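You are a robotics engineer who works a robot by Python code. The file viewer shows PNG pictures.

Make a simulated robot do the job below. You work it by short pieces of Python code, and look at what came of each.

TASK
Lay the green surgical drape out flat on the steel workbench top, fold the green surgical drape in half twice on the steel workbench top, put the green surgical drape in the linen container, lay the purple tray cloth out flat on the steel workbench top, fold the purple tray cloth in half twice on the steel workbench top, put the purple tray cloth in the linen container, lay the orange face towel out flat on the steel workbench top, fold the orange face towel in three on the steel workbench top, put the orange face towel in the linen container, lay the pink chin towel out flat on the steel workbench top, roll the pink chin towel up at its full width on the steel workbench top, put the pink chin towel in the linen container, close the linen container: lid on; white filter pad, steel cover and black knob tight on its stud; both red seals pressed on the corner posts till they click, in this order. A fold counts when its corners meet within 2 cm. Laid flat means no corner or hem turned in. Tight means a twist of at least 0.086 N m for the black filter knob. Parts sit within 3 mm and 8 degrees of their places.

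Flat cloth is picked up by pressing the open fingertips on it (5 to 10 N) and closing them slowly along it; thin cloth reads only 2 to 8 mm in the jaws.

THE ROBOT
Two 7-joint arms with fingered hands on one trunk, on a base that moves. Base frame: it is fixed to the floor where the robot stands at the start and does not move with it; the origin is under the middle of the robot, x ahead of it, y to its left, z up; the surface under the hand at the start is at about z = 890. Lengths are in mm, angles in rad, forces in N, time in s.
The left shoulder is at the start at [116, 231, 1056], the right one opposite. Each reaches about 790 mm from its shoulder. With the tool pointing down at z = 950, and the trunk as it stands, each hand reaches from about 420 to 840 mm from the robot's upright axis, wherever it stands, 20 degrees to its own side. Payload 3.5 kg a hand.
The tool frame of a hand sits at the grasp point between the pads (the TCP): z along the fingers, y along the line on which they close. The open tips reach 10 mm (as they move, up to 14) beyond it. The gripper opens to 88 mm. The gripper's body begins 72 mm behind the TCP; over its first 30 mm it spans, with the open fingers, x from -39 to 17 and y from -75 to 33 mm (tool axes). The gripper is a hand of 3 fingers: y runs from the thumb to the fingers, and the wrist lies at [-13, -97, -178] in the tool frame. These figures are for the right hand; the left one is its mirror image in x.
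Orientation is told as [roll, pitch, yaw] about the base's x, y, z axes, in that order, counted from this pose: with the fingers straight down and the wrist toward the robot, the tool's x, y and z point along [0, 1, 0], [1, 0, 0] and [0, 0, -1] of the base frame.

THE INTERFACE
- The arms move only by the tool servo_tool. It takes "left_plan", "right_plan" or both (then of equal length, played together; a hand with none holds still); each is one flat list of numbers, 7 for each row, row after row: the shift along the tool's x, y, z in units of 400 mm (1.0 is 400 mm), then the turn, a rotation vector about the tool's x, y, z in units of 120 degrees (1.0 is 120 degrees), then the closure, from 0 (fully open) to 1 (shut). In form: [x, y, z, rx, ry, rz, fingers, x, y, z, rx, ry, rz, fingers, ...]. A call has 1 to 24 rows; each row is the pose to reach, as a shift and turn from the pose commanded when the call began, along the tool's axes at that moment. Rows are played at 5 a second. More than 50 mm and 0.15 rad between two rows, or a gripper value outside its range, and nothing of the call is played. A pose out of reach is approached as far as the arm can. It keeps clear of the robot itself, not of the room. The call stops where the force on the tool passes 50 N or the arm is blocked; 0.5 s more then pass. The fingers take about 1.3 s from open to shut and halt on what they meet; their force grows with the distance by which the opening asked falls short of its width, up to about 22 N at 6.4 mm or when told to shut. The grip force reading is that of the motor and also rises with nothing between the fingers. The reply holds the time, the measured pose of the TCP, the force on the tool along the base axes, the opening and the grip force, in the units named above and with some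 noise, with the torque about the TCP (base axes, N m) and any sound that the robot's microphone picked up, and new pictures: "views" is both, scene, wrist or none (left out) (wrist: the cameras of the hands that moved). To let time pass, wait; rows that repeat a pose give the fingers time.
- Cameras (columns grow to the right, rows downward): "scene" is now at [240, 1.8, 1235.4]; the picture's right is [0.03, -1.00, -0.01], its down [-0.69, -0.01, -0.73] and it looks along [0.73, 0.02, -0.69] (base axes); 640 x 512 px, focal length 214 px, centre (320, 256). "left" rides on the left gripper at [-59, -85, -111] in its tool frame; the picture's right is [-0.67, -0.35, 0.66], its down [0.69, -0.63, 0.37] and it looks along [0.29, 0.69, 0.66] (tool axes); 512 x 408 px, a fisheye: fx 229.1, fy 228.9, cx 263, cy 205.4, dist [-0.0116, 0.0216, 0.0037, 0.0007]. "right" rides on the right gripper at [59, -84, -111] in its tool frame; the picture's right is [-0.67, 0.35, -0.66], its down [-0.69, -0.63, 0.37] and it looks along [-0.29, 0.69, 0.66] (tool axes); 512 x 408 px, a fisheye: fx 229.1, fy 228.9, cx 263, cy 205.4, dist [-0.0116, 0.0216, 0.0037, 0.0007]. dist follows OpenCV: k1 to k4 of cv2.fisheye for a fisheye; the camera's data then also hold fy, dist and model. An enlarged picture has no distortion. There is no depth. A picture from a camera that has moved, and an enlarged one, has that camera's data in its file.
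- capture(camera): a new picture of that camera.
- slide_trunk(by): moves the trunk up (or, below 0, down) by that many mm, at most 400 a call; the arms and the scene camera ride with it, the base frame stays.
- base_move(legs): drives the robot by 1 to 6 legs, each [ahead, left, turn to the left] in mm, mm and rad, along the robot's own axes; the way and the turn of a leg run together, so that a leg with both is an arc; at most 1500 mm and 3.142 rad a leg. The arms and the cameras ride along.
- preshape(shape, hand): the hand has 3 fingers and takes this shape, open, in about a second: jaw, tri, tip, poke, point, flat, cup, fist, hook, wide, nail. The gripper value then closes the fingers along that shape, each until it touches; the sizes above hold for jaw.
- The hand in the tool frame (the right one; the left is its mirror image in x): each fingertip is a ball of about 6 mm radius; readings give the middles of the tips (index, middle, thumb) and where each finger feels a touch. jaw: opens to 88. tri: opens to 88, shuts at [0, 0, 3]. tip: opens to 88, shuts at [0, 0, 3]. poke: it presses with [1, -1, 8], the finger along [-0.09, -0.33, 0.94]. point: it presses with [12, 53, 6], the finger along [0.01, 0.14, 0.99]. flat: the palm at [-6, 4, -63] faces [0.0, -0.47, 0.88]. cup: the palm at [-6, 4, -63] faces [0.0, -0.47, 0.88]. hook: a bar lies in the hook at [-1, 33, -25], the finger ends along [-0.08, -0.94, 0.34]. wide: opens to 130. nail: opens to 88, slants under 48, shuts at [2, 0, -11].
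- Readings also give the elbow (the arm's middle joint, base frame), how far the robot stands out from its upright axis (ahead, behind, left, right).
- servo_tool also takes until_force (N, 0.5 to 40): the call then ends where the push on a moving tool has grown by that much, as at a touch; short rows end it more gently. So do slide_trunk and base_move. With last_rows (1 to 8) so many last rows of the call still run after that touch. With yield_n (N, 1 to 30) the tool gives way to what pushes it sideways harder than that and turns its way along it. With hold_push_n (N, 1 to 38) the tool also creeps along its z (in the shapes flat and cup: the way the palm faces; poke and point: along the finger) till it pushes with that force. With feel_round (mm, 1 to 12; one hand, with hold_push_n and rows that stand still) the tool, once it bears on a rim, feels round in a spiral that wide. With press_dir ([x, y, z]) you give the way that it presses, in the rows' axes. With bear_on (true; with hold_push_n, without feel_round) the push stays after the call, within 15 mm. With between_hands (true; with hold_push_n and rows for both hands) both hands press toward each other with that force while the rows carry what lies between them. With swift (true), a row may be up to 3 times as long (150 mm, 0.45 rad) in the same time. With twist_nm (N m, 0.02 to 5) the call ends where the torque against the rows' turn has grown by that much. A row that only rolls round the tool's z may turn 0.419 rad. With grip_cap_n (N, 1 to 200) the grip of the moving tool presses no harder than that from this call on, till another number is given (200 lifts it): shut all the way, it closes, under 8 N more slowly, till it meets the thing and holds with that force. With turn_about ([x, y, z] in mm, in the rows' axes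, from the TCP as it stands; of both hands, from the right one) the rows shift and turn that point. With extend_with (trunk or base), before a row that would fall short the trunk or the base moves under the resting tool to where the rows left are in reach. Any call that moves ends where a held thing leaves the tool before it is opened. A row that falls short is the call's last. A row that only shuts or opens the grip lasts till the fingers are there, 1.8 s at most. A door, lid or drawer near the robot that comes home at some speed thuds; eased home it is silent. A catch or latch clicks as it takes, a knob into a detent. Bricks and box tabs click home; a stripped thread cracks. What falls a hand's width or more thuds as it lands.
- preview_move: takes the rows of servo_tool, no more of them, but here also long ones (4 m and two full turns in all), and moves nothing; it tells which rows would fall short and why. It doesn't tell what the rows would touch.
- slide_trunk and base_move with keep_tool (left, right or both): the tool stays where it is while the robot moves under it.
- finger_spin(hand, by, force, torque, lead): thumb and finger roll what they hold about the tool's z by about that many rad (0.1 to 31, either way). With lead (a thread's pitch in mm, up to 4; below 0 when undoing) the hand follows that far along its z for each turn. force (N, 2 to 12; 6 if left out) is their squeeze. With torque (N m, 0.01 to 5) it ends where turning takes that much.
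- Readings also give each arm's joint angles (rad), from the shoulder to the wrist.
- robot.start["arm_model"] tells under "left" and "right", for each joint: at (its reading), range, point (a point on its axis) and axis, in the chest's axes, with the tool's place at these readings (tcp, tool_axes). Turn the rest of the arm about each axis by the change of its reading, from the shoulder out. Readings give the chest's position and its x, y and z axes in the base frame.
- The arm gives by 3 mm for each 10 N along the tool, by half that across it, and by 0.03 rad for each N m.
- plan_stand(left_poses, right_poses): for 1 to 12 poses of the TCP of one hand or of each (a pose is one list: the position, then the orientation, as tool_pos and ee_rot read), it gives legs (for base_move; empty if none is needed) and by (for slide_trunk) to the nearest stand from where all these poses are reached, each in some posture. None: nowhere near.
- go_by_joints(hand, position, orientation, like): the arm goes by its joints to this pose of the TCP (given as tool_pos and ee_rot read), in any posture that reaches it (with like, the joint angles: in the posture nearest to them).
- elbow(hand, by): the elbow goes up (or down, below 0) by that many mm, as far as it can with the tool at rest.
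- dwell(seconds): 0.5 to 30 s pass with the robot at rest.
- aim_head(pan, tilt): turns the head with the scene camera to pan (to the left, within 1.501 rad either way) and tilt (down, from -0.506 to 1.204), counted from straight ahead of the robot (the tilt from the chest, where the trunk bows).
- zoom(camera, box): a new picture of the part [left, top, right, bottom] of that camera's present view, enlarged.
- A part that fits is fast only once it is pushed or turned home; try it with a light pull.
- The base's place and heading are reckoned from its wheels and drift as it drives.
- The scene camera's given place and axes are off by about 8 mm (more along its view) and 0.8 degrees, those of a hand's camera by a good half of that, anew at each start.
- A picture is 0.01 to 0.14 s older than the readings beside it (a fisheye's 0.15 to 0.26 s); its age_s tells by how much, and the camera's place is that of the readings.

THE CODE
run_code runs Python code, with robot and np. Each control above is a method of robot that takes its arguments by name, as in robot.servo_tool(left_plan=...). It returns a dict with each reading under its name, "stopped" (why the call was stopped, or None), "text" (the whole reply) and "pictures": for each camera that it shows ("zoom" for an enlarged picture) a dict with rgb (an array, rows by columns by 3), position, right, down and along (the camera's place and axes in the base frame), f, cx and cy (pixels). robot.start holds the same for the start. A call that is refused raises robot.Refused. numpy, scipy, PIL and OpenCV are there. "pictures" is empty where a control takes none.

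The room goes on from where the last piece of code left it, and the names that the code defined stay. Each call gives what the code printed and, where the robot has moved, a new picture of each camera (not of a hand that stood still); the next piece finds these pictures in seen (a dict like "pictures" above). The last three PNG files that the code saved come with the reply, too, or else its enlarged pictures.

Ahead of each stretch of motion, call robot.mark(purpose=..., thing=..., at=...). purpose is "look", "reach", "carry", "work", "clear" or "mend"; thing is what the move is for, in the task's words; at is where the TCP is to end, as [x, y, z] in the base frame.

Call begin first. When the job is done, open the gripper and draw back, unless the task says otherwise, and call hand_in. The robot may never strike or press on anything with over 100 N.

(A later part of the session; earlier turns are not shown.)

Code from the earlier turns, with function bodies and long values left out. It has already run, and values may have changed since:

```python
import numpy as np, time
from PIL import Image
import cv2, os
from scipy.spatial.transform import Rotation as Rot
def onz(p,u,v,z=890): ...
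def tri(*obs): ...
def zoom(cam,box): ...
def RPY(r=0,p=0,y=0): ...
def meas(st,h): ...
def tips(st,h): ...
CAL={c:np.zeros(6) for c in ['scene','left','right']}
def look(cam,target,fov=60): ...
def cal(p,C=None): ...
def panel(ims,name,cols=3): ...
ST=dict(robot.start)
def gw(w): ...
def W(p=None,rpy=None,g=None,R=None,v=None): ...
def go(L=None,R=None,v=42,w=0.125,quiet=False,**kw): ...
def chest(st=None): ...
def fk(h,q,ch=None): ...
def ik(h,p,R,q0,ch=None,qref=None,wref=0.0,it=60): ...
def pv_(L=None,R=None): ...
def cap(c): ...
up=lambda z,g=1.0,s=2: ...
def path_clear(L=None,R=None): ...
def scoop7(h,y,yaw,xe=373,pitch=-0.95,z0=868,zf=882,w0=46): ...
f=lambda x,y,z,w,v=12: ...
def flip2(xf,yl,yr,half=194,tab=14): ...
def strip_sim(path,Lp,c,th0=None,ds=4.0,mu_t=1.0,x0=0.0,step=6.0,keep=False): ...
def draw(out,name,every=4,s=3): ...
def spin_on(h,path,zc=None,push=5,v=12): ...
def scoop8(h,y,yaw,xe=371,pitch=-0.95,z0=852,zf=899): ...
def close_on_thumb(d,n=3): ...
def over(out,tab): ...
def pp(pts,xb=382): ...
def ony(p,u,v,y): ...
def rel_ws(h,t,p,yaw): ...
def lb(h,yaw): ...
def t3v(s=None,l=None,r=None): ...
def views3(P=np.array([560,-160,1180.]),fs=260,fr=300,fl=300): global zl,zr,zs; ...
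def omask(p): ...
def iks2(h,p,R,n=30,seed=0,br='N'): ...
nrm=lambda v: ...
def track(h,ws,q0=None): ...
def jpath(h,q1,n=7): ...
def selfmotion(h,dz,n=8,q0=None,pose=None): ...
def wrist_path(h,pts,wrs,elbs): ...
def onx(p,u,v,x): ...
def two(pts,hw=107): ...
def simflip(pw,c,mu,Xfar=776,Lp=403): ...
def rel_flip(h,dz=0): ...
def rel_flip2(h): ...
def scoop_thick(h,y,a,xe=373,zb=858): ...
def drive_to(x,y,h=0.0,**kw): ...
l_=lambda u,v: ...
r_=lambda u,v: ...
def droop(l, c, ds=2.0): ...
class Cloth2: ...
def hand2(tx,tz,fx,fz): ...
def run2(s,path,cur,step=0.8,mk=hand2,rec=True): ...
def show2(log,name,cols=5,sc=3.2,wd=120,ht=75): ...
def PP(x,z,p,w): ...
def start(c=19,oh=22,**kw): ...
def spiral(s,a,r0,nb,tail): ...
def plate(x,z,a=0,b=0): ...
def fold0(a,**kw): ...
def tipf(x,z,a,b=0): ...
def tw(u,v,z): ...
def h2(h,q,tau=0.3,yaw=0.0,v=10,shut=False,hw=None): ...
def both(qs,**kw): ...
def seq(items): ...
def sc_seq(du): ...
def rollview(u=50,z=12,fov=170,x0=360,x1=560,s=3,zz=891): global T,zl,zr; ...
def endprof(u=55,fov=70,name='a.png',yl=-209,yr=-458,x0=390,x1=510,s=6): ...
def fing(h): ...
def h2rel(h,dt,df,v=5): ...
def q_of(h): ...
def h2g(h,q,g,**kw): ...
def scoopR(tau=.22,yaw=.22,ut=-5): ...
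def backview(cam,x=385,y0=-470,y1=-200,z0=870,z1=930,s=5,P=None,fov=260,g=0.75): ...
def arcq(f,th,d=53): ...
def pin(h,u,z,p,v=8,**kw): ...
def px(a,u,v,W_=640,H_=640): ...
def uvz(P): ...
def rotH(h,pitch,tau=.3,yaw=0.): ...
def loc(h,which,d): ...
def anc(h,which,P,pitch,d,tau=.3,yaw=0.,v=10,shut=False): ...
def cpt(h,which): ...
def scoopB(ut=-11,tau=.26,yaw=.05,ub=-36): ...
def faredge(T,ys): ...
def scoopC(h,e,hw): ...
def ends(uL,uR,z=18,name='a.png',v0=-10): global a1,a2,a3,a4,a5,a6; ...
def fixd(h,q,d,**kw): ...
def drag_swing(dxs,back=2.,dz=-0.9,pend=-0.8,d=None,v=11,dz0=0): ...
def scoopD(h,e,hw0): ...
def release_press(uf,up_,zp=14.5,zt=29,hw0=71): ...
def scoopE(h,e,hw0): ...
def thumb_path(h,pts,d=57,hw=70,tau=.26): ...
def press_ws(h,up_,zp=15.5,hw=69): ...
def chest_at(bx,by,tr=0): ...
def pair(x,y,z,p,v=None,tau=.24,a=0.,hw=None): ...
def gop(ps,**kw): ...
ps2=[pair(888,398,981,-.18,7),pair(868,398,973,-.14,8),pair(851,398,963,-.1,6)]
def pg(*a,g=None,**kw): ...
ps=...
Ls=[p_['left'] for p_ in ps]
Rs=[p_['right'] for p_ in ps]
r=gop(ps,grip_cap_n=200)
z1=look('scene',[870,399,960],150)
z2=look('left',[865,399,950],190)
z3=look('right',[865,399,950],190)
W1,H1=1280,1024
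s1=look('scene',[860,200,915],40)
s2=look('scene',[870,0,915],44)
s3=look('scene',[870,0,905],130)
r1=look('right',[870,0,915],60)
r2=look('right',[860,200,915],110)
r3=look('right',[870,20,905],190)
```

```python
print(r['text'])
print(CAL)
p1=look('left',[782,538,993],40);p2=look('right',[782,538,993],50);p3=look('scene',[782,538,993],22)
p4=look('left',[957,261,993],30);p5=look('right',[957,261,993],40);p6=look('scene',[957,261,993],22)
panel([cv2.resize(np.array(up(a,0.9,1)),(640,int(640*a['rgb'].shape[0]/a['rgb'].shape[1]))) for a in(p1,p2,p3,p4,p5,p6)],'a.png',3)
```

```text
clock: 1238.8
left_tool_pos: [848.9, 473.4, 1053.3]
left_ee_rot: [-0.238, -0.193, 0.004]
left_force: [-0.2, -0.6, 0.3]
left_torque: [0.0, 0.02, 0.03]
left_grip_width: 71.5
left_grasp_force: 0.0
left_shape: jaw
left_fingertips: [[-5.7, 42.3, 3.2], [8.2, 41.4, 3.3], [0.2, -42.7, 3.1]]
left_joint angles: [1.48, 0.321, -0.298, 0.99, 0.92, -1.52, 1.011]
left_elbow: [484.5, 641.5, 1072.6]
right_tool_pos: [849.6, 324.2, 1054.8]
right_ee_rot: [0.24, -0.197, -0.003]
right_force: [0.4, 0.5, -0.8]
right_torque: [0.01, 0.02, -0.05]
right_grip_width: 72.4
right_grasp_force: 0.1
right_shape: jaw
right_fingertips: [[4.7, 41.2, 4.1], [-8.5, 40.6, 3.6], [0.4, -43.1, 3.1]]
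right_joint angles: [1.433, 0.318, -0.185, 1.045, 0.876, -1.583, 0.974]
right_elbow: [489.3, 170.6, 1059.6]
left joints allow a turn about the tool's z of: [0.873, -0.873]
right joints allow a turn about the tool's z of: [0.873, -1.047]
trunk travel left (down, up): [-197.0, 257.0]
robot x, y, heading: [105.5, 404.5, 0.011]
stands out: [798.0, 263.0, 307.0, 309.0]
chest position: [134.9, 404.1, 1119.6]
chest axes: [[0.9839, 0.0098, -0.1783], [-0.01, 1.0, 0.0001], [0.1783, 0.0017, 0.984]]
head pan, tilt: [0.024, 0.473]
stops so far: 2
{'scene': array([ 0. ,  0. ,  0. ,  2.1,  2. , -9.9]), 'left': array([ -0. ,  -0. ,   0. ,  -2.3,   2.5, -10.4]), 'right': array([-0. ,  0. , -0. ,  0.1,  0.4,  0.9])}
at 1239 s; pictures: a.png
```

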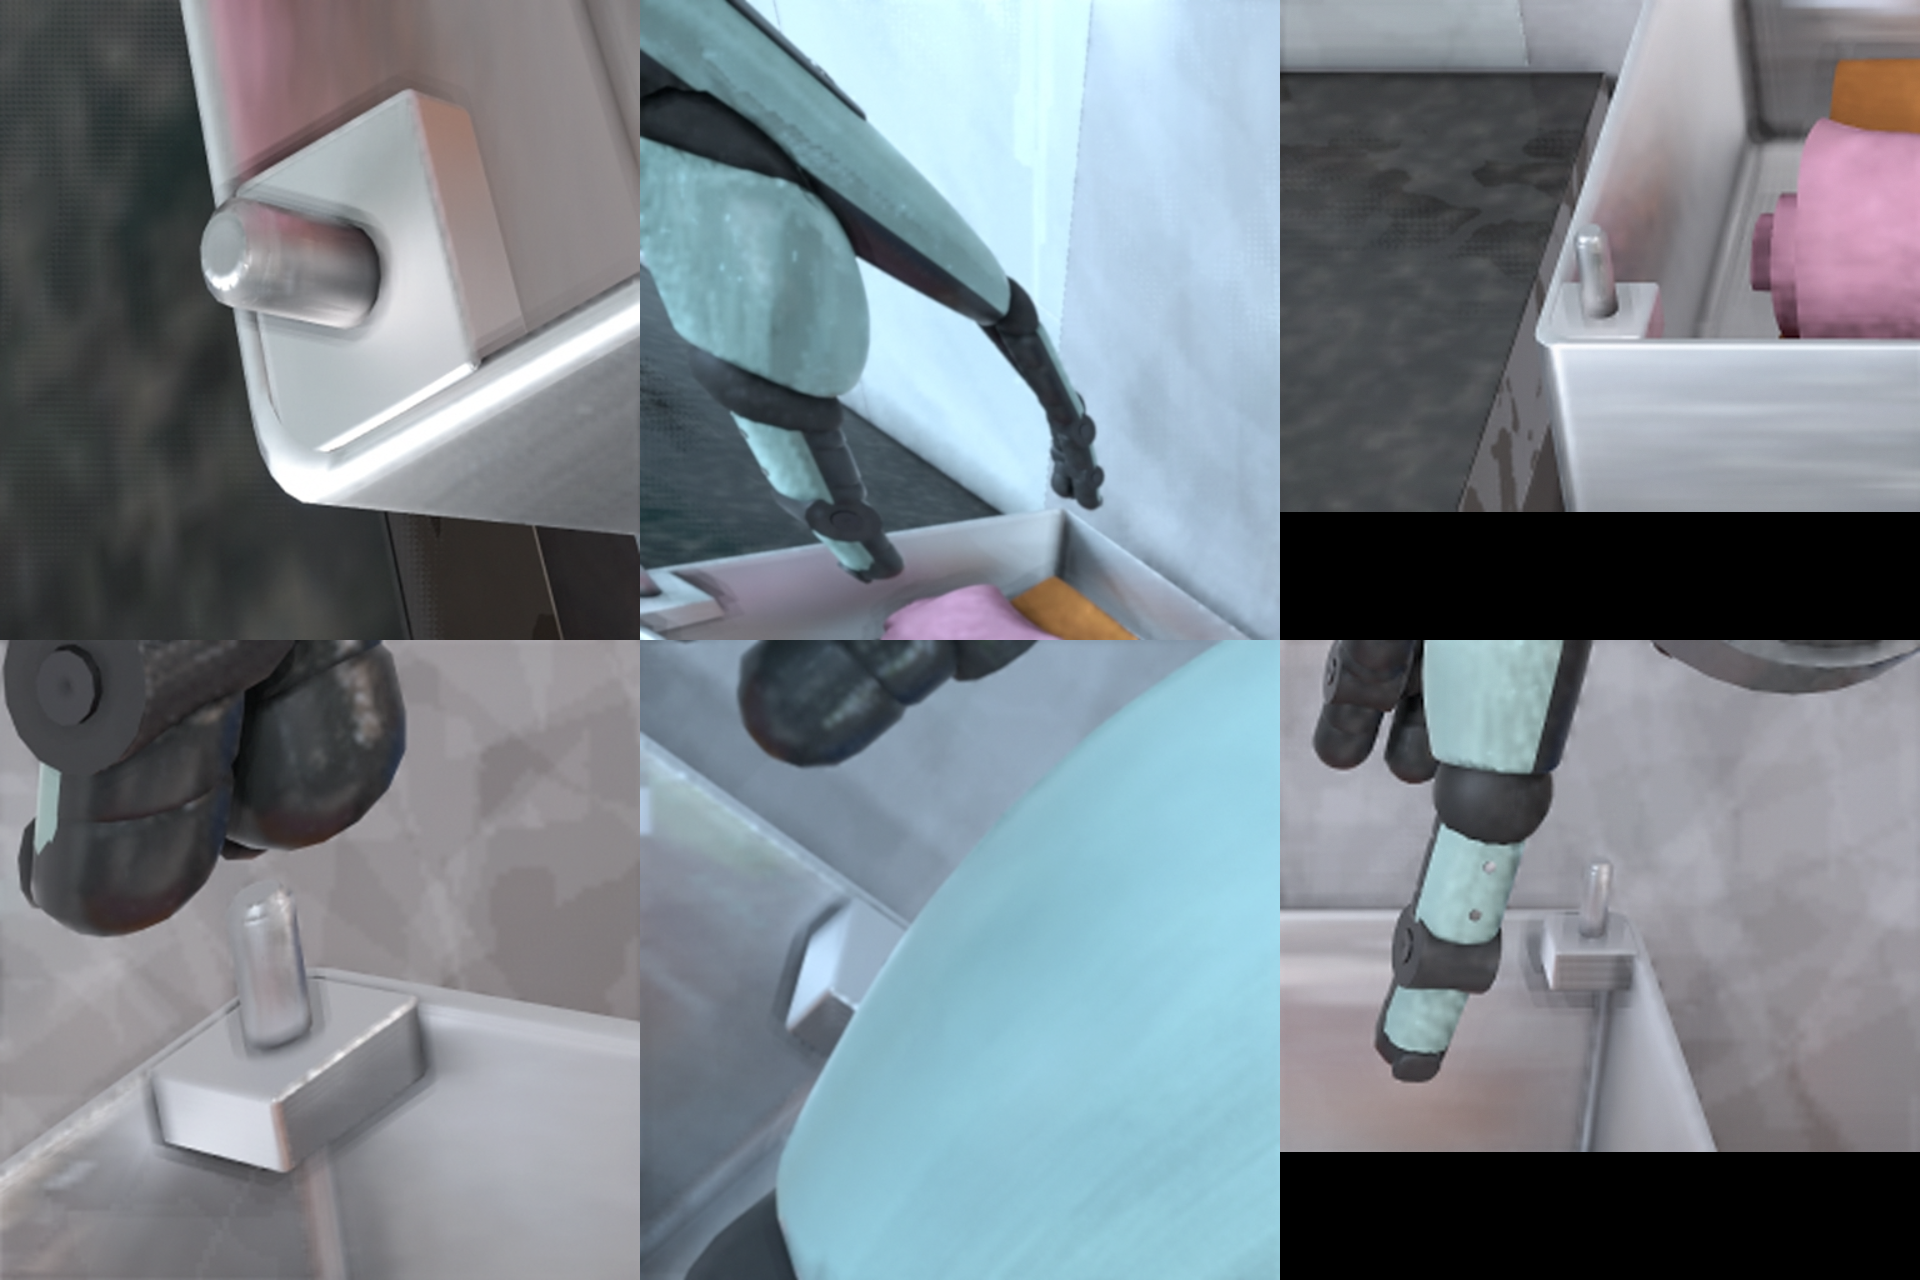

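```python
def T(*o): 
    X,e=tri(*o);return X.round(1),e
print('NL top',T(px(p1,222,243),px(p3,311,229,640,512)),'base',T(px(p1,352,277),px(p3,321,309,640,512)))
print('FR top',T(px(p4,262,257),px(p6,321,225,640,512)),'base',T(px(p4,277,393),px(p6,313,291,640,512)))
print('pad',T(px(s1,378,473,640,512),px(r2,238,520)),'cover',T(px(s1,352,268,640,512),px(r2,315,259)),'knob',T(px(s1,332,103,640,512),px(r2,362,96)),'seal',T(px(s1,352,12,640,512),px(r2,400,35)))
print('h1',T(px(s3,160,345,640,512),px(r3,64,380)),'h2',T(px(s3,459,190,640,512),px(r1,431,125)))
print('NLcorner lid',T(px(s3,149,358,640,512),px(r3,51,397)))
print('stud base',onz(*px(r1,278,261),912).round(1))
```

```text
NL top (array([ 785.5,  540.2, 1000.4]), [0.9, 0.9]) base (array([785.1, 540.2, 983.2]), [0.5, 0.5])
FR top (array([ 960.8,  261.3, 1001.4]), [1.7, 1.7]) base (array([962.6, 260.7, 984.4]), [1.4, 1.4])
pad (array([798.3, 204.8, 911.7]), [0.7, 0.7]) cover (array([861.9, 195.1, 913.9]), [0.5, 0.5]) knob (array([921.9, 185.5, 914.8]), [0.5, 0.5]) seal (array([953. , 174.3, 919.2]), [0.1, 0.1])
h1 (array([783.6, 138.1, 902.3]), [1.0, 1.0]) h2 (array([ 959.8, -138.5,  902.7]), [0.7, 0.7])
NLcorner lid (array([774. , 147.1, 900.4]), [0.7, 0.7])
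stud base [874.2  -6.4 912. ]
at 1239 s; pictures: none, as the robot has not moved
```

```python
b=cal(cap('scene'))
print(b['position'].round(),[onz(b,365,456,z).round() for z in(30,100,200)],'leg foot',onz(b,290,487,0).round(),'drawer handle',[onz(b,217,492,z).round() for z in(200,400)])
zz_=zoom('scene',[200,400,520,512]);Image.fromarray(up(zz_,0.6,2.2)).save('a.png')
from scipy.interpolate import interp1d
CHT=dict(t=[0,70,200],x=[58.1,29.4,-13.2],z=[1042.1,1119.6,1252.3],p=[0.284,0.179,0.046])
def chest_at(bx,by,tr=0,hd=0.):
    f=lambda k_:np.polyval(np.polyfit(CHT['t'],CHT[k_],2),tr)
    Rz=Rot.from_euler('z',hd).as_matrix()
    return np.array([bx,by,0])+Rz@np.array([f('x'),0,f('z')]),Rz@Rot.from_euler('y',f('p')).as_matrix()
def chk(h,P,rpy,ch,q0=None):
    q,e,a=ik(h,np.array(P,float),RPY(*rpy),q0 or [1.2,0.4,-0.4,1.0,0.8,-1.3,1.0],ch=ch)
    return round(float(e),1),q.round(2).tolist(),fk(h,q,ch)[3][3].round().tolist()
for bx,by,tr in((105,404,70),(150,430,70),(170,430,70),(170,430,30),(150,430,0)):
    ch=chest_at(bx,by,tr);print(bx,by,tr)
    for yaw in(0,.2):
        print('  ',yaw,chk('right',[872,0,912],[0,0,yaw],ch),chk('right',[873,400,1030],[0,0,yaw],ch),chk('right',[873,400,998],[0,0,yaw],ch))
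```

```text
[ 287.  406. 1335.] [array([518., 226.,  30.]), array([506., 236., 100.]), array([488., 249., 200.])] leg foot [418. 555.   0.] drawer handle [array([380., 793., 200.]), array([364., 725., 400.])]
Traceback (most recent call last):
  File "code484", line 4, in <module>
    zz_=zoom('scene',[200,400,520,512]);Image.fromarray(up(zz_,0.6,2.2)).save('a.png')
                                                        ~~^^^^^^^^^^^^^
  File "code139", line 2, in <lambda>
    up=lambda z,g=1.0,s=2:cv2.resize(marked(z,[],gamma=g),None,fx=s,fy=s,interpolation=cv2.INTER_CUBIC)
                                     ~~~~~~^^^^^^^^^^^^^^
  File "code4", line 36, in marked
    q=cal(p);im=np.clip(255*(p['rgb']/255.)**gamma,0,255).astype(np.uint8).copy()
  File "code4", line 20, in cal
    c=(C or CAL)[p['cam']];B=p['B']
                 ~^^^^^^^
KeyError: 'cam'
at 1239 s; pictures: 4491_zoom.png
```

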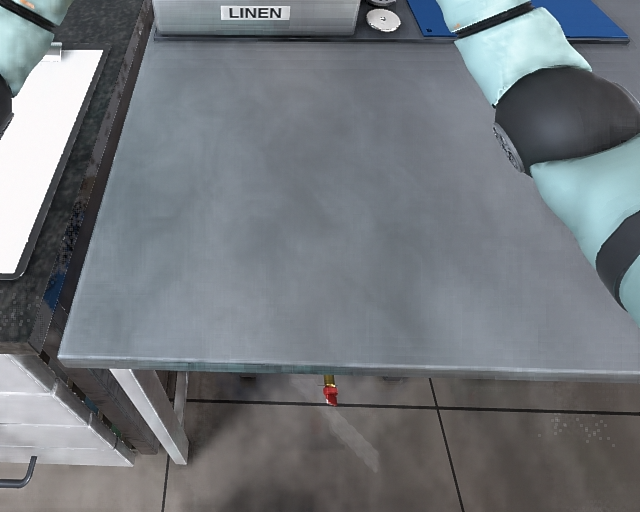

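```python
from scipy.interpolate import interp1d
b=cal(cap('scene'))
c_now,C_now=chest();c_old=np.array([-13.7,-327.9,1252.3]);C_old=np.array([[0.9989,-0.0007,-0.0464],[0.0007,1.0,0.0001],[0.0464,-0.0001,0.9989]]).T
D=C_old@C_now.T;bo=dict(b);bo['position']=c_old+D@(b['position']-c_now)
for k_ in('right','down','along'): bo[k_]=D@b[k_]
print('valve',T((bo,203,463),(b,365.5,456)),'feet',onz(bo,188,456,0).round(),onz(bo,248,457,0).round(),'tank low edge',[onz(bo,215,447,z).round() for z in(100,200)])
print('white unit',onz(bo,300,440,0).round(),onz(bo,356,440,0).round())
CHT=dict(t=[0,70,200],x=[58.1,29.4,-13.2],z=[1042.1,1119.6,1252.3],p=[0.284,0.179,0.046])
def chest_at(bx,by,tr=0,hd=0.):
    f=lambda k_:np.polyval(np.polyfit(CHT['t'],CHT[k_],2),tr)
    Rz=Rot.from_euler('z',hd).as_matrix()
    return np.array([bx,by,0])+Rz@np.array([f('x'),0,f('z')]),Rz@Rot.from_euler('y',f('p')).as_matrix()
def chk(h,P,rpy,ch,q0=None):
    q,e,a=ik(h,np.array(P,float),RPY(*rpy),q0 or [1.2,0.4,-0.4,1.0,0.8,-1.3,1.0],ch=ch)
    return round(float(e),1),q.round(2).tolist(),fk(h,q,ch)[3][3].round().tolist()
ops=[('lid pick',[872,0,910],[0,0,-.45]),('lid up',[872,0,1035],[0,0,-.45]),('lid over',[873,400,1035],[0,0,-.45]),('pad',[798,205,912],[0,0,-.7]),('cover',[862,195,913],[0,0,-.5]),('knob',[922,185,910],[0,0,-.2]),('stud',[873,400,1040],[0,0,-.2]),('seal',[953,174,912],[0,-.15,-.2]),('FR',[961,261,1030],[0,-.15,-.2]),('NL',[785,540,1030],[0,0,.2])]
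for st in((180,70,30),(180,70,70),(160,70,20),(200,70,70)):
    ch=chest_at(*st);print(st)
    for n,P,rp in ops: print('   ',n,chk('left',P,rp,ch))
```

```text
valve (array([496.3, 240.9, 154.3]), [0.2, 0.2]) feet [568. 401.   0.] [568.  78.   0.] tank low edge [array([574., 233., 100.]), array([541., 192., 200.])]
white unit [ 644. -191.    0.] [ 647. -504.    0.]
(180, 70, 30)
    lid pick (0.0, [1.61, 0.13, -0.6, 0.77, 1.1, -1.46, 0.74], [572.0, 231.0, 1029.0])
    lid up (0.0, [1.88, 0.12, -0.45, 0.59, 1.19, -1.64, 0.71], [570.0, 208.0, 1111.0])
    lid over (0.0, [1.45, 0.85, -0.19, 0.97, 1.65, -1.93, 0.33], [547.0, 452.0, 1062.0])
    pad (0.0, [1.18, 0.75, -0.49, 1.59, 1.58, -1.67, 0.59], [530.0, 444.0, 972.0])
    cover (0.0, [1.3, 0.57, -0.45, 1.29, 1.37, -1.66, 0.62], [556.0, 389.0, 979.0])
    knob (0.0, [1.46, 0.4, -0.43, 0.9, 1.07, -1.55, 0.73], [576.0, 327.0, 1008.0])
    stud (0.0, [1.44, 0.89, -0.28, 1.09, 1.57, -1.9, 0.63], [541.0, 462.0, 1062.0])
    seal (0.0, [1.47, 0.38, -0.46, 0.83, 0.94, -1.29, 0.65], [577.0, 318.0, 1009.0])
    FR (0.0, [1.65, 0.52, -0.29, 0.72, 1.1, -1.49, 0.48], [584.0, 345.0, 1078.0])
    NL (0.0, [1.1, 1.32, -0.25, 1.41, 1.7, -1.83, 0.95], [440.0, 564.0, 1065.0])
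(180, 70, 70)
    lid pick (0.0, [1.57, 0.04, -0.61, 0.53, 1.03, -1.24, 0.57], [549.0, 209.0, 1075.0])
    lid up (0.1, [1.8, 0.06, -0.47, 0.45, 1.13, -1.46, 0.59], [550.0, 198.0, 1147.0])
    lid over (0.0, [1.35, 0.77, -0.15, 0.91, 1.52, -1.82, 0.21], [534.0, 442.0, 1086.0])
    pad (0.0, [1.07, 0.65, -0.48, 1.49, 1.47, -1.59, 0.46], [509.0, 429.0, 991.0])
    cover (0.0, [1.2, 0.49, -0.45, 1.16, 1.26, -1.53, 0.49], [537.0, 375.0, 1008.0])
    knob (0.0, [1.41, 0.33, -0.46, 0.7, 0.99, -1.34, 0.59], [560.0, 309.0, 1052.0])
    stud (0.0, [1.32, 0.81, -0.24, 1.04, 1.44, -1.79, 0.53], [528.0, 452.0, 1082.0])
    seal (0.0, [1.45, 0.3, -0.49, 0.58, 0.9, -1.07, 0.5], [561.0, 296.0, 1059.0])
    FR (0.0, [1.58, 0.46, -0.31, 0.57, 1.04, -1.32, 0.36], [568.0, 333.0, 1117.0])
    NL (0.0, [0.98, 1.2, -0.2, 1.38, 1.56, -1.77, 0.89], [432.0, 555.0, 1078.0])
(160, 70, 20)
    lid pick (0.0, [1.71, 0.09, -0.54, 0.58, 1.08, -1.38, 0.62], [554.0, 211.0, 1041.0])
    lid up (2.2, [2.06, 0.06, -0.38, 0.21, 1.12, -1.45, 0.49], [535.0, 177.0, 1145.0])
    lid over (0.0, [1.57, 0.79, -0.14, 0.81, 1.55, -1.93, 0.24], [543.0, 430.0, 1070.0])
    pad (0.0, [1.24, 0.72, -0.47, 1.5, 1.59, -1.7, 0.55], [523.0, 432.0, 967.0])
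    cover (0.0, [1.36, 0.54, -0.42, 1.18, 1.35, -1.67, 0.56], [548.0, 374.0, 979.0])
    knob (0.0, [1.56, 0.37, -0.4, 0.73, 1.04, -1.49, 0.64], [566.0, 309.0, 1019.0])
    stud (0.0, [1.53, 0.83, -0.24, 0.95, 1.48, -1.9, 0.55], [538.0, 440.0, 1064.0])
    seal (0.0, [1.58, 0.35, -0.44, 0.64, 0.93, -1.22, 0.55], [567.0, 299.0, 1023.0])
    FR (0.1, [1.82, 0.47, -0.27, 0.4, 1.04, -1.36, 0.31], [569.0, 317.0, 1110.0])
    NL (0.0, [1.21, 1.27, -0.26, 1.31, 1.66, -1.88, 0.92], [444.0, 551.0, 1057.0])
(200, 70, 70)
    lid pick (0.0, [1.48, 0.11, -0.67, 0.79, 1.05, -1.36, 0.73], [571.0, 236.0, 1051.0])
    lid up (0.0, [1.7, 0.13, -0.54, 0.75, 1.2, -1.61, 0.78], [579.0, 225.0, 1120.0])
    lid over (0.0, [1.27, 0.83, -0.19, 1.07, 1.62, -1.84, 0.31], [540.0, 464.0, 1075.0])
    pad (0.0, [1.04, 0.7, -0.51, 1.6, 1.49, -1.59, 0.53], [520.0, 444.0, 991.0])
    cover (0.0, [1.16, 0.54, -0.48, 1.3, 1.29, -1.56, 0.58], [549.0, 392.0, 1001.0])
    knob (0.0, [1.33, 0.38, -0.48, 0.91, 1.02, -1.45, 0.72], [572.0, 331.0, 1031.0])
    stud (0.0, [1.26, 0.88, -0.29, 1.18, 1.53, -1.81, 0.62], [534.0, 473.0, 1077.0])
    seal (0.0, [1.34, 0.36, -0.51, 0.83, 0.9, -1.2, 0.65], [574.0, 322.0, 1033.0])
    FR (0.0, [1.47, 0.51, -0.33, 0.83, 1.09, -1.44, 0.51], [582.0, 359.0, 1089.0])
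    NL (0.0, [0.91, 1.28, -0.19, 1.48, 1.61, -1.75, 0.94], [431.0, 569.0, 1083.0])
at 1239 s; pictures: none, as the robot has not moved
```

```python
def cam_at(h,P,rpy):
    b=cal(cap(h));p0,R0_=meas(ST,h);R1=RPY(*rpy);D=R1@R0_.T;o=dict(b);o['position']=np.array(P)+D@(b['position']-p0)
    for k_ in('right','down','along'): o[k_]=D@b[k_]
    return o
cr=cam_at('right',[478.2,-420.9,930],[0.265,0.159,0.013]);cl=cam_at('left',[476.2,-280.5,928.3],[-0.26,0.16,0.012])
print(T((cr,88,310),(cl,351,366)),T((cr,171,351),(cl,424,314)))
for z in(50,150,250): print(z,onz(cr,130,327,z).round(),onz(cl,385,333,z).round(),onz(cr,88,310,z).round(),onz(cl,424,314,z).round())
print(robot.plan_stand(left_poses=[list(P)+list(rp) for n,P,rp in ops])['text'])
```

```text
(array([ 234.4, -176.4,  219. ]), [0.1, 0.1]) (array([ 281.9, -474.8,  293.5]), [20.0, 20.0])
50 [ 255. -316.   50.] [ 250. -339.   50.] [ 199. -133.   50.] [ 219. -517.   50.]
150 [ 270. -324.  150.] [ 266. -336.  150.] [ 220. -159.  150.] [ 237. -497.  150.]
250 [ 286. -332.  250.] [ 281. -333.  250.] [ 241. -184.  250.] [ 255. -476.  250.]
legs: [[75.0, -300.0, 0.0], [0.0, 0.0, -0.524]]
by: 0.0
at 1239 s; pictures: scene
```

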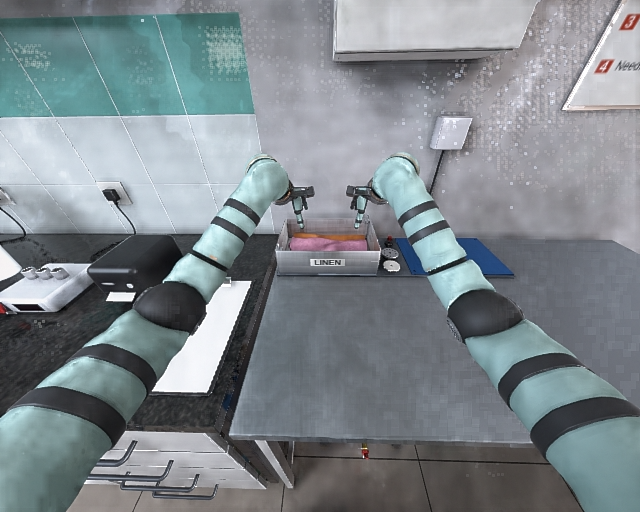

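```python
L=[W([770,400,1070],[0,0,-.45],g=0.0)];R=[W([625,140,1075],[.15,-.3,.45],g=0.3)]
print(pv_(L,R))
robot.mark(purpose='reach',thing='lid of the linen container',at=[872,0,912])
r=go(L,R,v=36)
drive_to(195,70)
print(ST['robot x, y, heading'],ST['chest position'],ST['stands out'])
```

```text
(True, 8, 'every row is in reach')
left joints allow a turn about the tool's z of: [0.698, -1.047] | right joints allow a turn about the tool's z of: [1.571, -1.396] | stops so far: 2
left [768.6, 399.5, 1068.8] [0.005, 0.0, -0.444] F [-0.4, 0.6, -0.1] w 85.9 gf 0.0 elb [487.0, 599.0, 1096.0] q [1.59, 0.21, -0.32, 1.02, 1.22, -1.92, 0.84] 
right [624.9, 140.0, 1074.0] [0.153, -0.301, 0.452] F [0.7, 0.0, 0.3] w 61.8 gf 0.1 elb [375.0, -18.0, 969.0] q [0.8, 0.77, 0.29, 2.04, 1.86, -2.1, 0.9] 
stops so far: 2
left [857.5, 57.2, 1069.3] [0.002, 0.0, -0.46] F [-0.6, -0.9, -0.4] w 85.9 gf 0.0 elb [576.0, 264.0, 1096.0] q [1.59, 0.21, -0.32, 1.02, 1.22, -1.92, 0.83] 
right [709.1, -201.1, 1075.1] [0.15, -0.3, 0.444] F [-0.2, -0.6, -0.1] w 61.8 gf 0.1 elb [459.0, -355.0, 969.0] q [0.8, 0.77, 0.29, 2.04, 1.86, -2.1, 0.9] 
base [196.8, 70.5, -0.001]
[196.8, 70.5, -0.001] [223.0, 66.4, 1120.3] [726.0, 265.0, 304.0, 497.0]
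at 1245 s; pictures: scene, right, left
```

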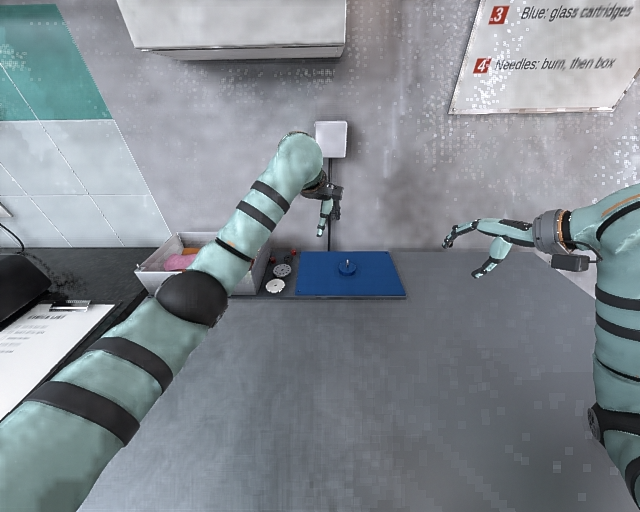

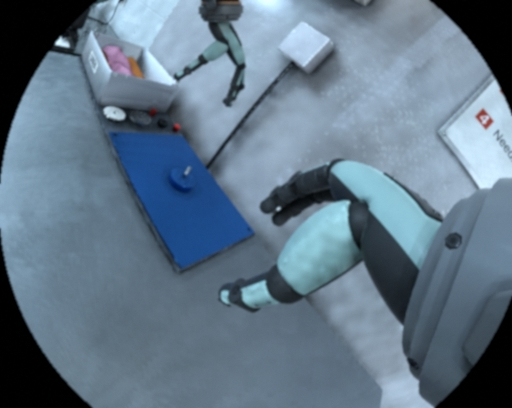

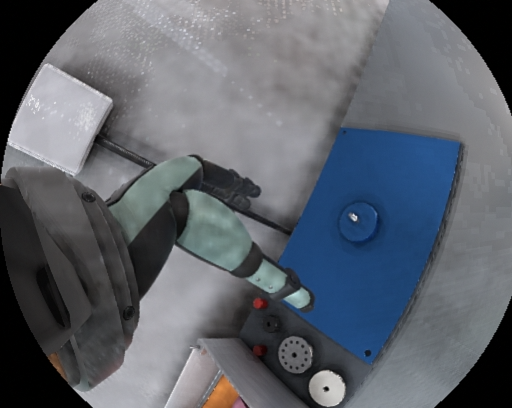

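```python
def show(zs_,name='a.png',cols=3,g=0.8,w=640):
    panel([cv2.resize(np.array(up(a,g,1)),(w,int(w*a['rgb'].shape[0]/a['rgb'].shape[1])),interpolation=cv2.INTER_CUBIC) for a in zs_],name,cols)
def P_(a,u,v,w=640): return (cal(a),u*a['rgb'].shape[1]/w,v*a['rgb'].shape[1]/w)
B0=[872,-3,918]
b1=look('left',B0,60);b2=look('right',B0,44);b3=look('scene',B0,34)
show([b1,b2,b3],'a.png')
h1l=look('left',[783,135,902],30);h1r=look('right',[783,135,902],24);h1s=look('scene',[783,135,902],20)
h2l=look('left',[960,-141,902],24);h2r=look('right',[960,-141,902],24);h2s=look('scene',[960,-141,902],20)
show([h1l,h1r,h1s,h2l,h2r,h2s],'b.png')
q1=look('left',[875,200,910],130);q2=look('right',[875,200,910],95);q3=look('scene',[865,200,910],60)
show([q1,q2,q3],'c.png',g=0.65)
```

```text
at 1245 s; pictures: a.png, b.png, c.png
```

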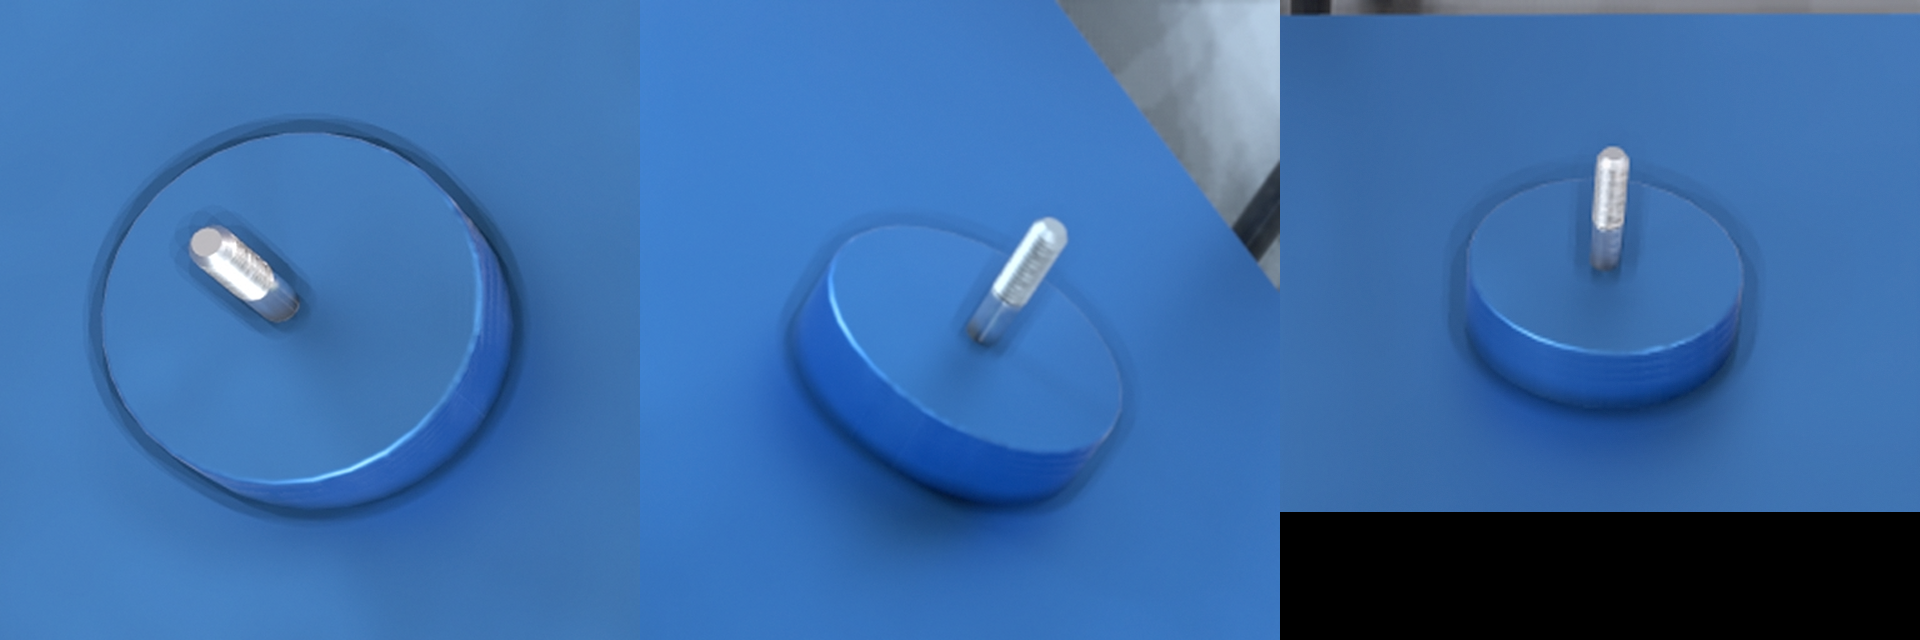

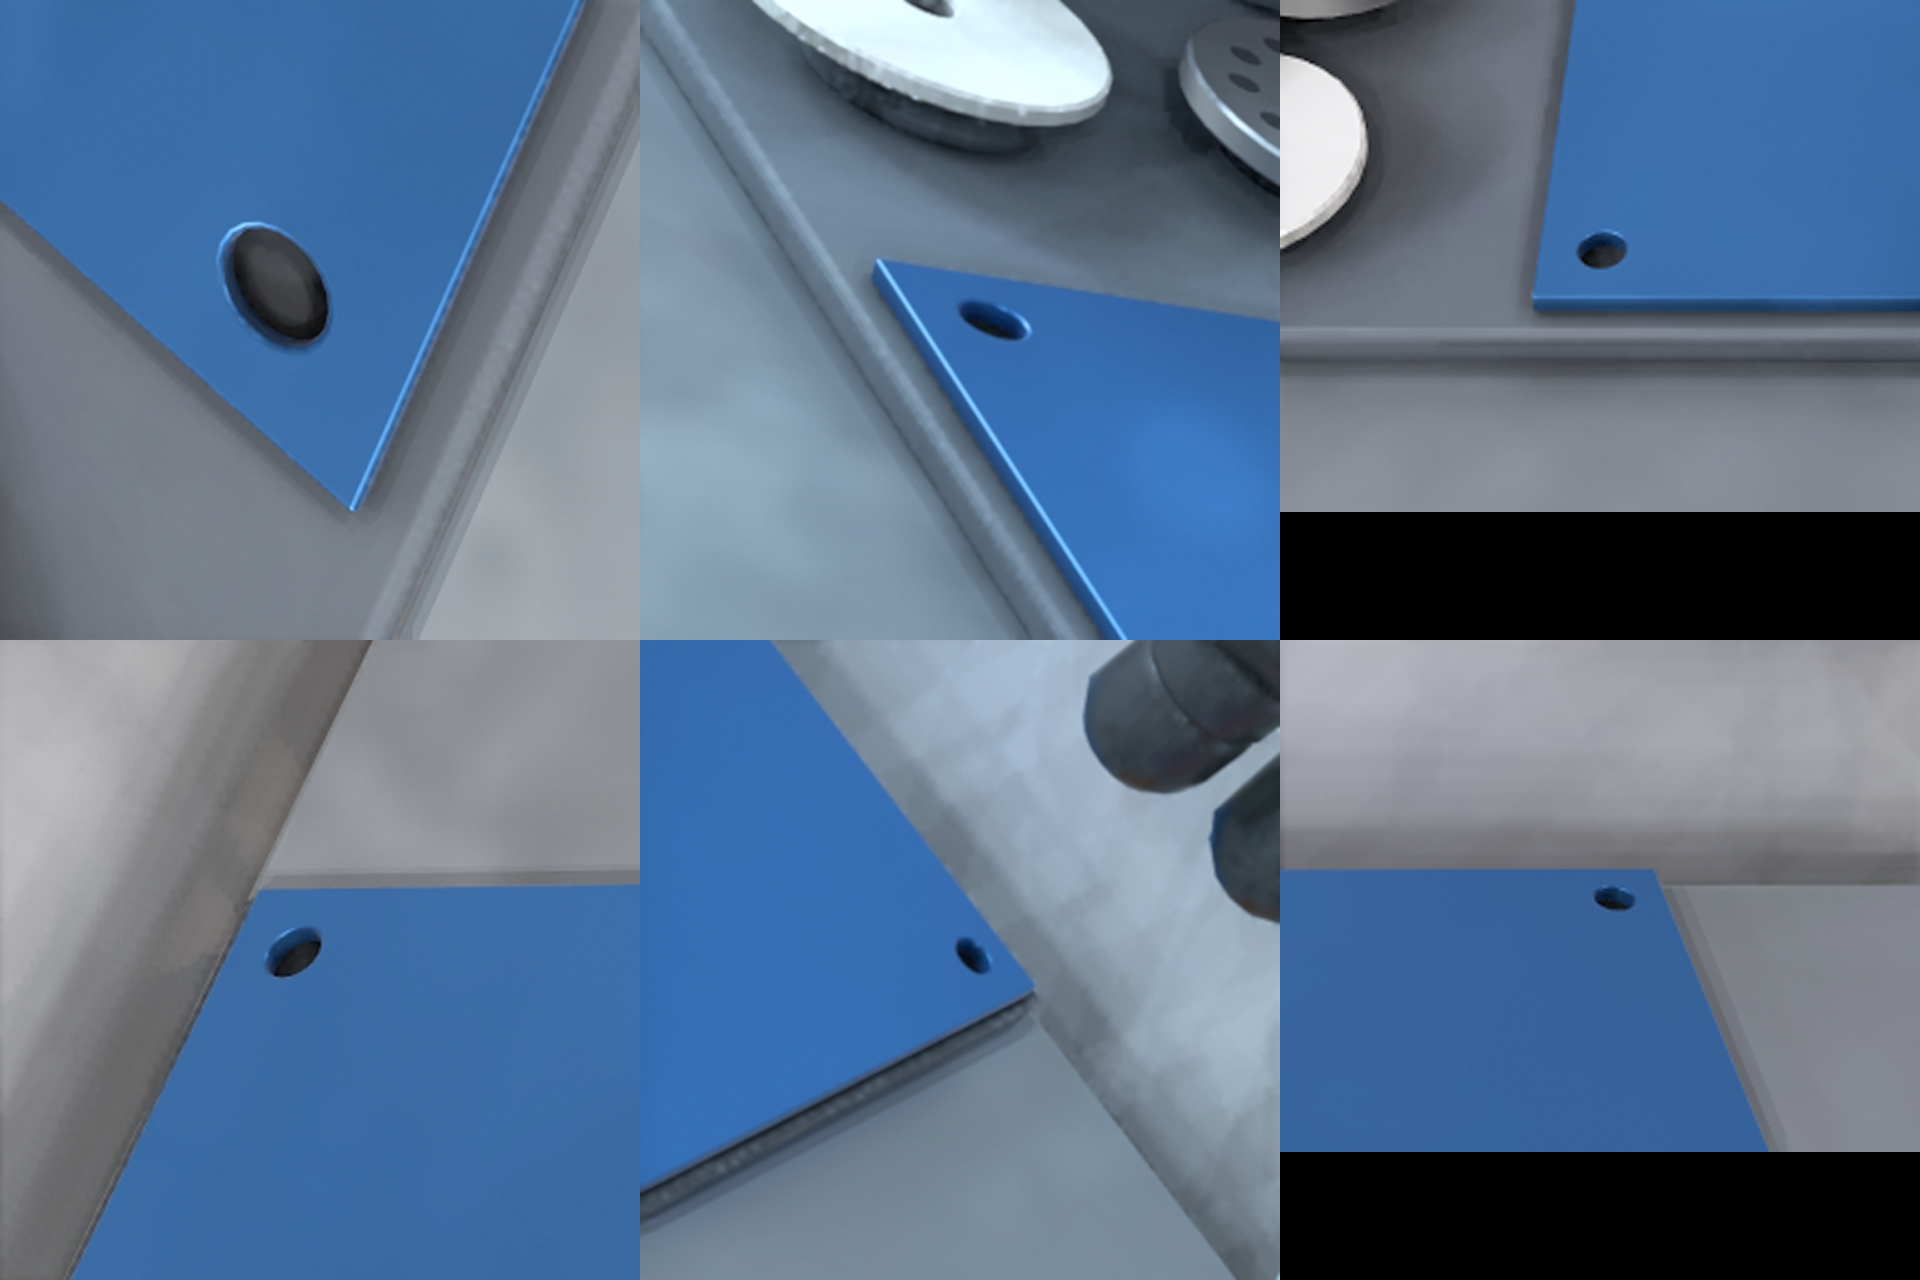

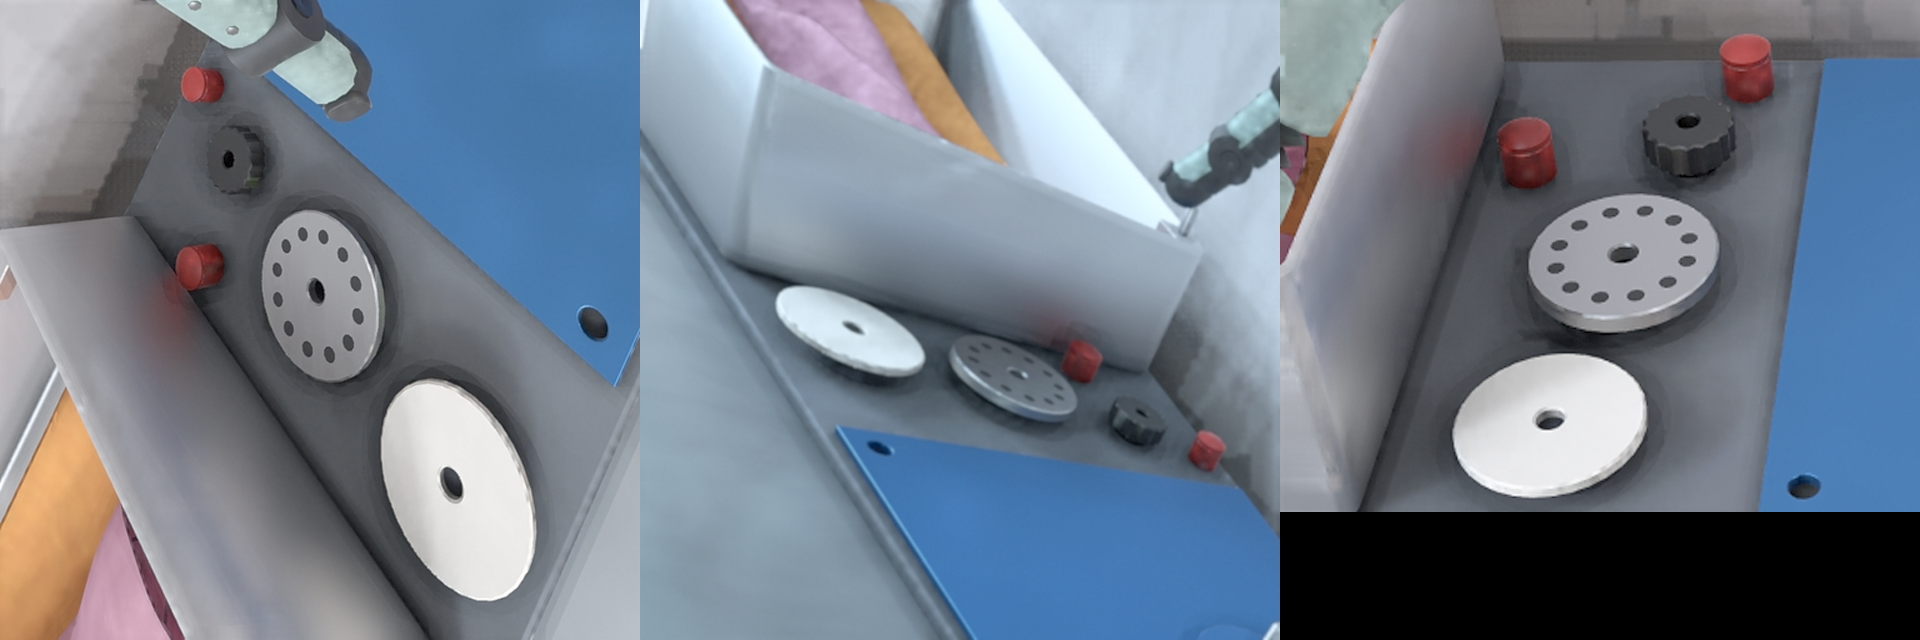

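```python
OBS={'stud top':[P_(b1,205,241),P_(b2,413,226),P_(b3,333,153)],'stud base':[P_(b1,282,305),P_(b2,341,335),P_(b3,326,263)],
'h1':[P_(h1l,274,287),P_(h1r,355,320),P_(h1s,322,249)],'h2':[P_(h2l,293,312),P_(h2r,333,315),P_(h2s,334,258)],'lidNL':[P_(h1l,352,511),P_(h1r,238,260),P_(h1s,253,297)],'lidFR':[P_(h2l,260,250),P_(h2r,393,346),P_(h2s,373,230)],
'pad':[P_(q1,451,485),P_(q2,214,327),P_(q3,270,419)],'cover':[P_(q1,317,291),P_(q2,378,375),P_(q3,342,253)],'knob':[P_(q1,228,159),P_(q2,502,414),P_(q3,408,121)],
'sealA':[P_(q1,188,268),P_(q2,447,351),P_(q3,245,134)],'sealB':[P_(q1,193,84),P_(q2,572,442),P_(q3,466,49)]}
PT={}
for n,o in OBS.items():
    PT[n]=tri(*o)[0];print(n,T(*o),'LS',T(o[0],o[2])[0],'RS',T(o[1],o[2])[0])
def circ(a,pts,z):
    X=np.array([onz(*P_(a,u,v),z)[:2] for u,v in pts]);A=np.c_[2*X,np.ones(len(X))];s=np.linalg.lstsq(A,(X**2).sum(1),rcond=None)[0]
    r_=np.sqrt(s[2]+s[0]**2+s[1]**2);return s[:2].round(1),round(2*r_,1),(np.linalg.norm(X-s[:2],axis=1)-r_).round(1)
zb=PT['stud base'][2]
print('boss',circ(b1,[(103,320),(310,132),(478,290),(290,482),(160,200),(430,185),(410,443),(150,432)],zb),circ(b3,[(188,262),(462,268),(325,352),(310,178)],zb))
print('boss foot',onx(*P_(b3,325,408),PT['stud base'][0]-29.5))
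print('pad',circ(q3,[(173,435),(366,405),(285,353),(250,490)],PT['pad'][2]),'cover',circ(q3,[(249,265),(439,242),(355,194),(330,318)],PT['cover'][2]),'knob',circ(q3,[(365,128),(453,120),(410,97),(407,150)],PT['knob'][2]),'seal',circ(q3,[(218,136),(272,132),(246,118),(245,150)],PT['sealA'][2]))
print('hole',circ(h1l,[(250,222),(218,265),(295,352),(331,305)],PT['h1'][2]),circ(q1,[(448,465),(438,482),(455,504),(464,487)],PT['pad'][2]))
print('stud d',np.linalg.norm(onx(*P_(b3,316,190),872)-onx(*P_(b3,348,190),872)))
```

```text
stud top (array([873.2,  -2.3, 943.8]), [1.7, 1.0, 1.0]) LS [876.9  -3.4 939.7] RS [871.5  -2.1 944.2]
stud base (array([872.8,  -2.4, 917.8]), [1.3, 0.8, 1.1]) LS [875.8  -3.4 913.9] RS [871.2  -2.4 918.4]
h1 (array([785. , 136.6, 902.9]), [0.6, 0.8, 0.8]) LS [785.7 136.8 900.9] RS [784.4 136.5 903.3]
h2 (array([ 961.2, -140.6,  904.6]), [1.9, 0.8, 1.4]) LS [ 965.2 -143.2  901. ] RS [ 959.1 -140.2  905.1]
lidNL (array([774.3, 147.4, 902.5]), [0.6, 0.8, 0.9]) LS [774.9 147.6 900.7] RS [773.7 147.3 903. ]
lidFR (array([ 971.9, -151.4,  904.3]), [2.1, 1.0, 1.5]) LS [ 976.3 -154.2  900.4] RS [ 969.4 -150.8  904.8]
pad (array([799.3, 203.7, 913. ]), [0.5, 0.8, 1.0]) LS [800.  204.3 911.2] RS [798.6 203.4 913.5]
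cover (array([863.5, 194.4, 914.3]), [0.7, 0.7, 0.7]) LS [864.7 195.  912.4] RS [863.1 194.6 914.6]
knob (array([925.2, 184.2, 914.5]), [0.9, 0.7, 1.0]) LS [927.8 185.1 911.5] RS [924.  183.9 915. ]
sealA (array([919.1, 233.1, 914.8]), [0.9, 0.8, 1.4]) LS [921.1 234.2 912.3] RS [917.8 232.5 915.3]
sealB (array([962.1, 170.6, 915.1]), [1.0, 0.7, 1.1]) LS [965.8 171.7 911.4] RS [960.8 170.4 915.5]
boss (array([874.1,  -3. ]), np.float64(51.1), array([ 0.2,  0.6, -0.3, -0.2, -0.4, -0.4,  0.6, -0.2])) (array([871.2,  -2.2]), np.float64(51.2), array([ 0.1,  0.1, -0.1, -0.1]))
boss foot [843.  -5. 905.]
pad (array([797.8, 203.3]), np.float64(49.9), array([-0.1, -0.1,  0.1,  0.1])) cover (array([862.1, 193.7]), np.float64(53.4), array([-0.1, -0.1,  0.1,  0.1])) knob (array([922.5, 183.5]), np.float64(26.6), array([ 0.,  0., -0., -0.])) seal (array([917. , 232.4]), np.float64(16.1), array([ 0.,  0., -0., -0.]))
hole (array([785.5, 136.2]), np.float64(9.2), array([ 0., -0.,  0., -0.])) (array([799.9, 203.4]), np.float64(8.9), array([ 0., -0.,  0., -0.]))
stud d 6.0
at 1245 s; pictures: none, as the robot has not moved
```

```python
YL=-0.45
L=[W([868,12,1020],[0,0,YL],g=gw(76),v=30),W([873,-2.5,962],[0,0,YL],g=gw(68),v=20)]
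R=[W([735,-150,1040],[.1,-.45,.55],g=0.3,v=30)]
print(pv_(L,None))
robot.mark(purpose='reach',thing='lid of the linen container',at=[873,-2.5,914])
r=go(L,None)
b1b=look('left',[873,-2,925],100);b2b=look('right',[873,-2,935],70);b3b=look('scene',[873,-2,935],50)
show([b1b,b2b,b3b],'a.png')
print(tips(ST,'left'))
```

```text
(True, 7, 'every row is in reach')
left joints allow a turn about the tool's z of: [0.524, -0.698] | stops so far: 2
left [872.1, -4.4, 961.9] [0.002, 0.005, -0.453] F [0.0, -0.3, -0.2] w 71.3 gf 0.1 elb [563.0, 217.0, 1073.0] q [1.54, 0.06, -0.45, 0.77, 0.99, -1.52, 0.7] 
[[906.3 -26.  957.5]
 [911.4 -12.6 959. ]
 [837.3  12.6 958.9]]
at 1247 s; pictures: scene, left, a.png
```

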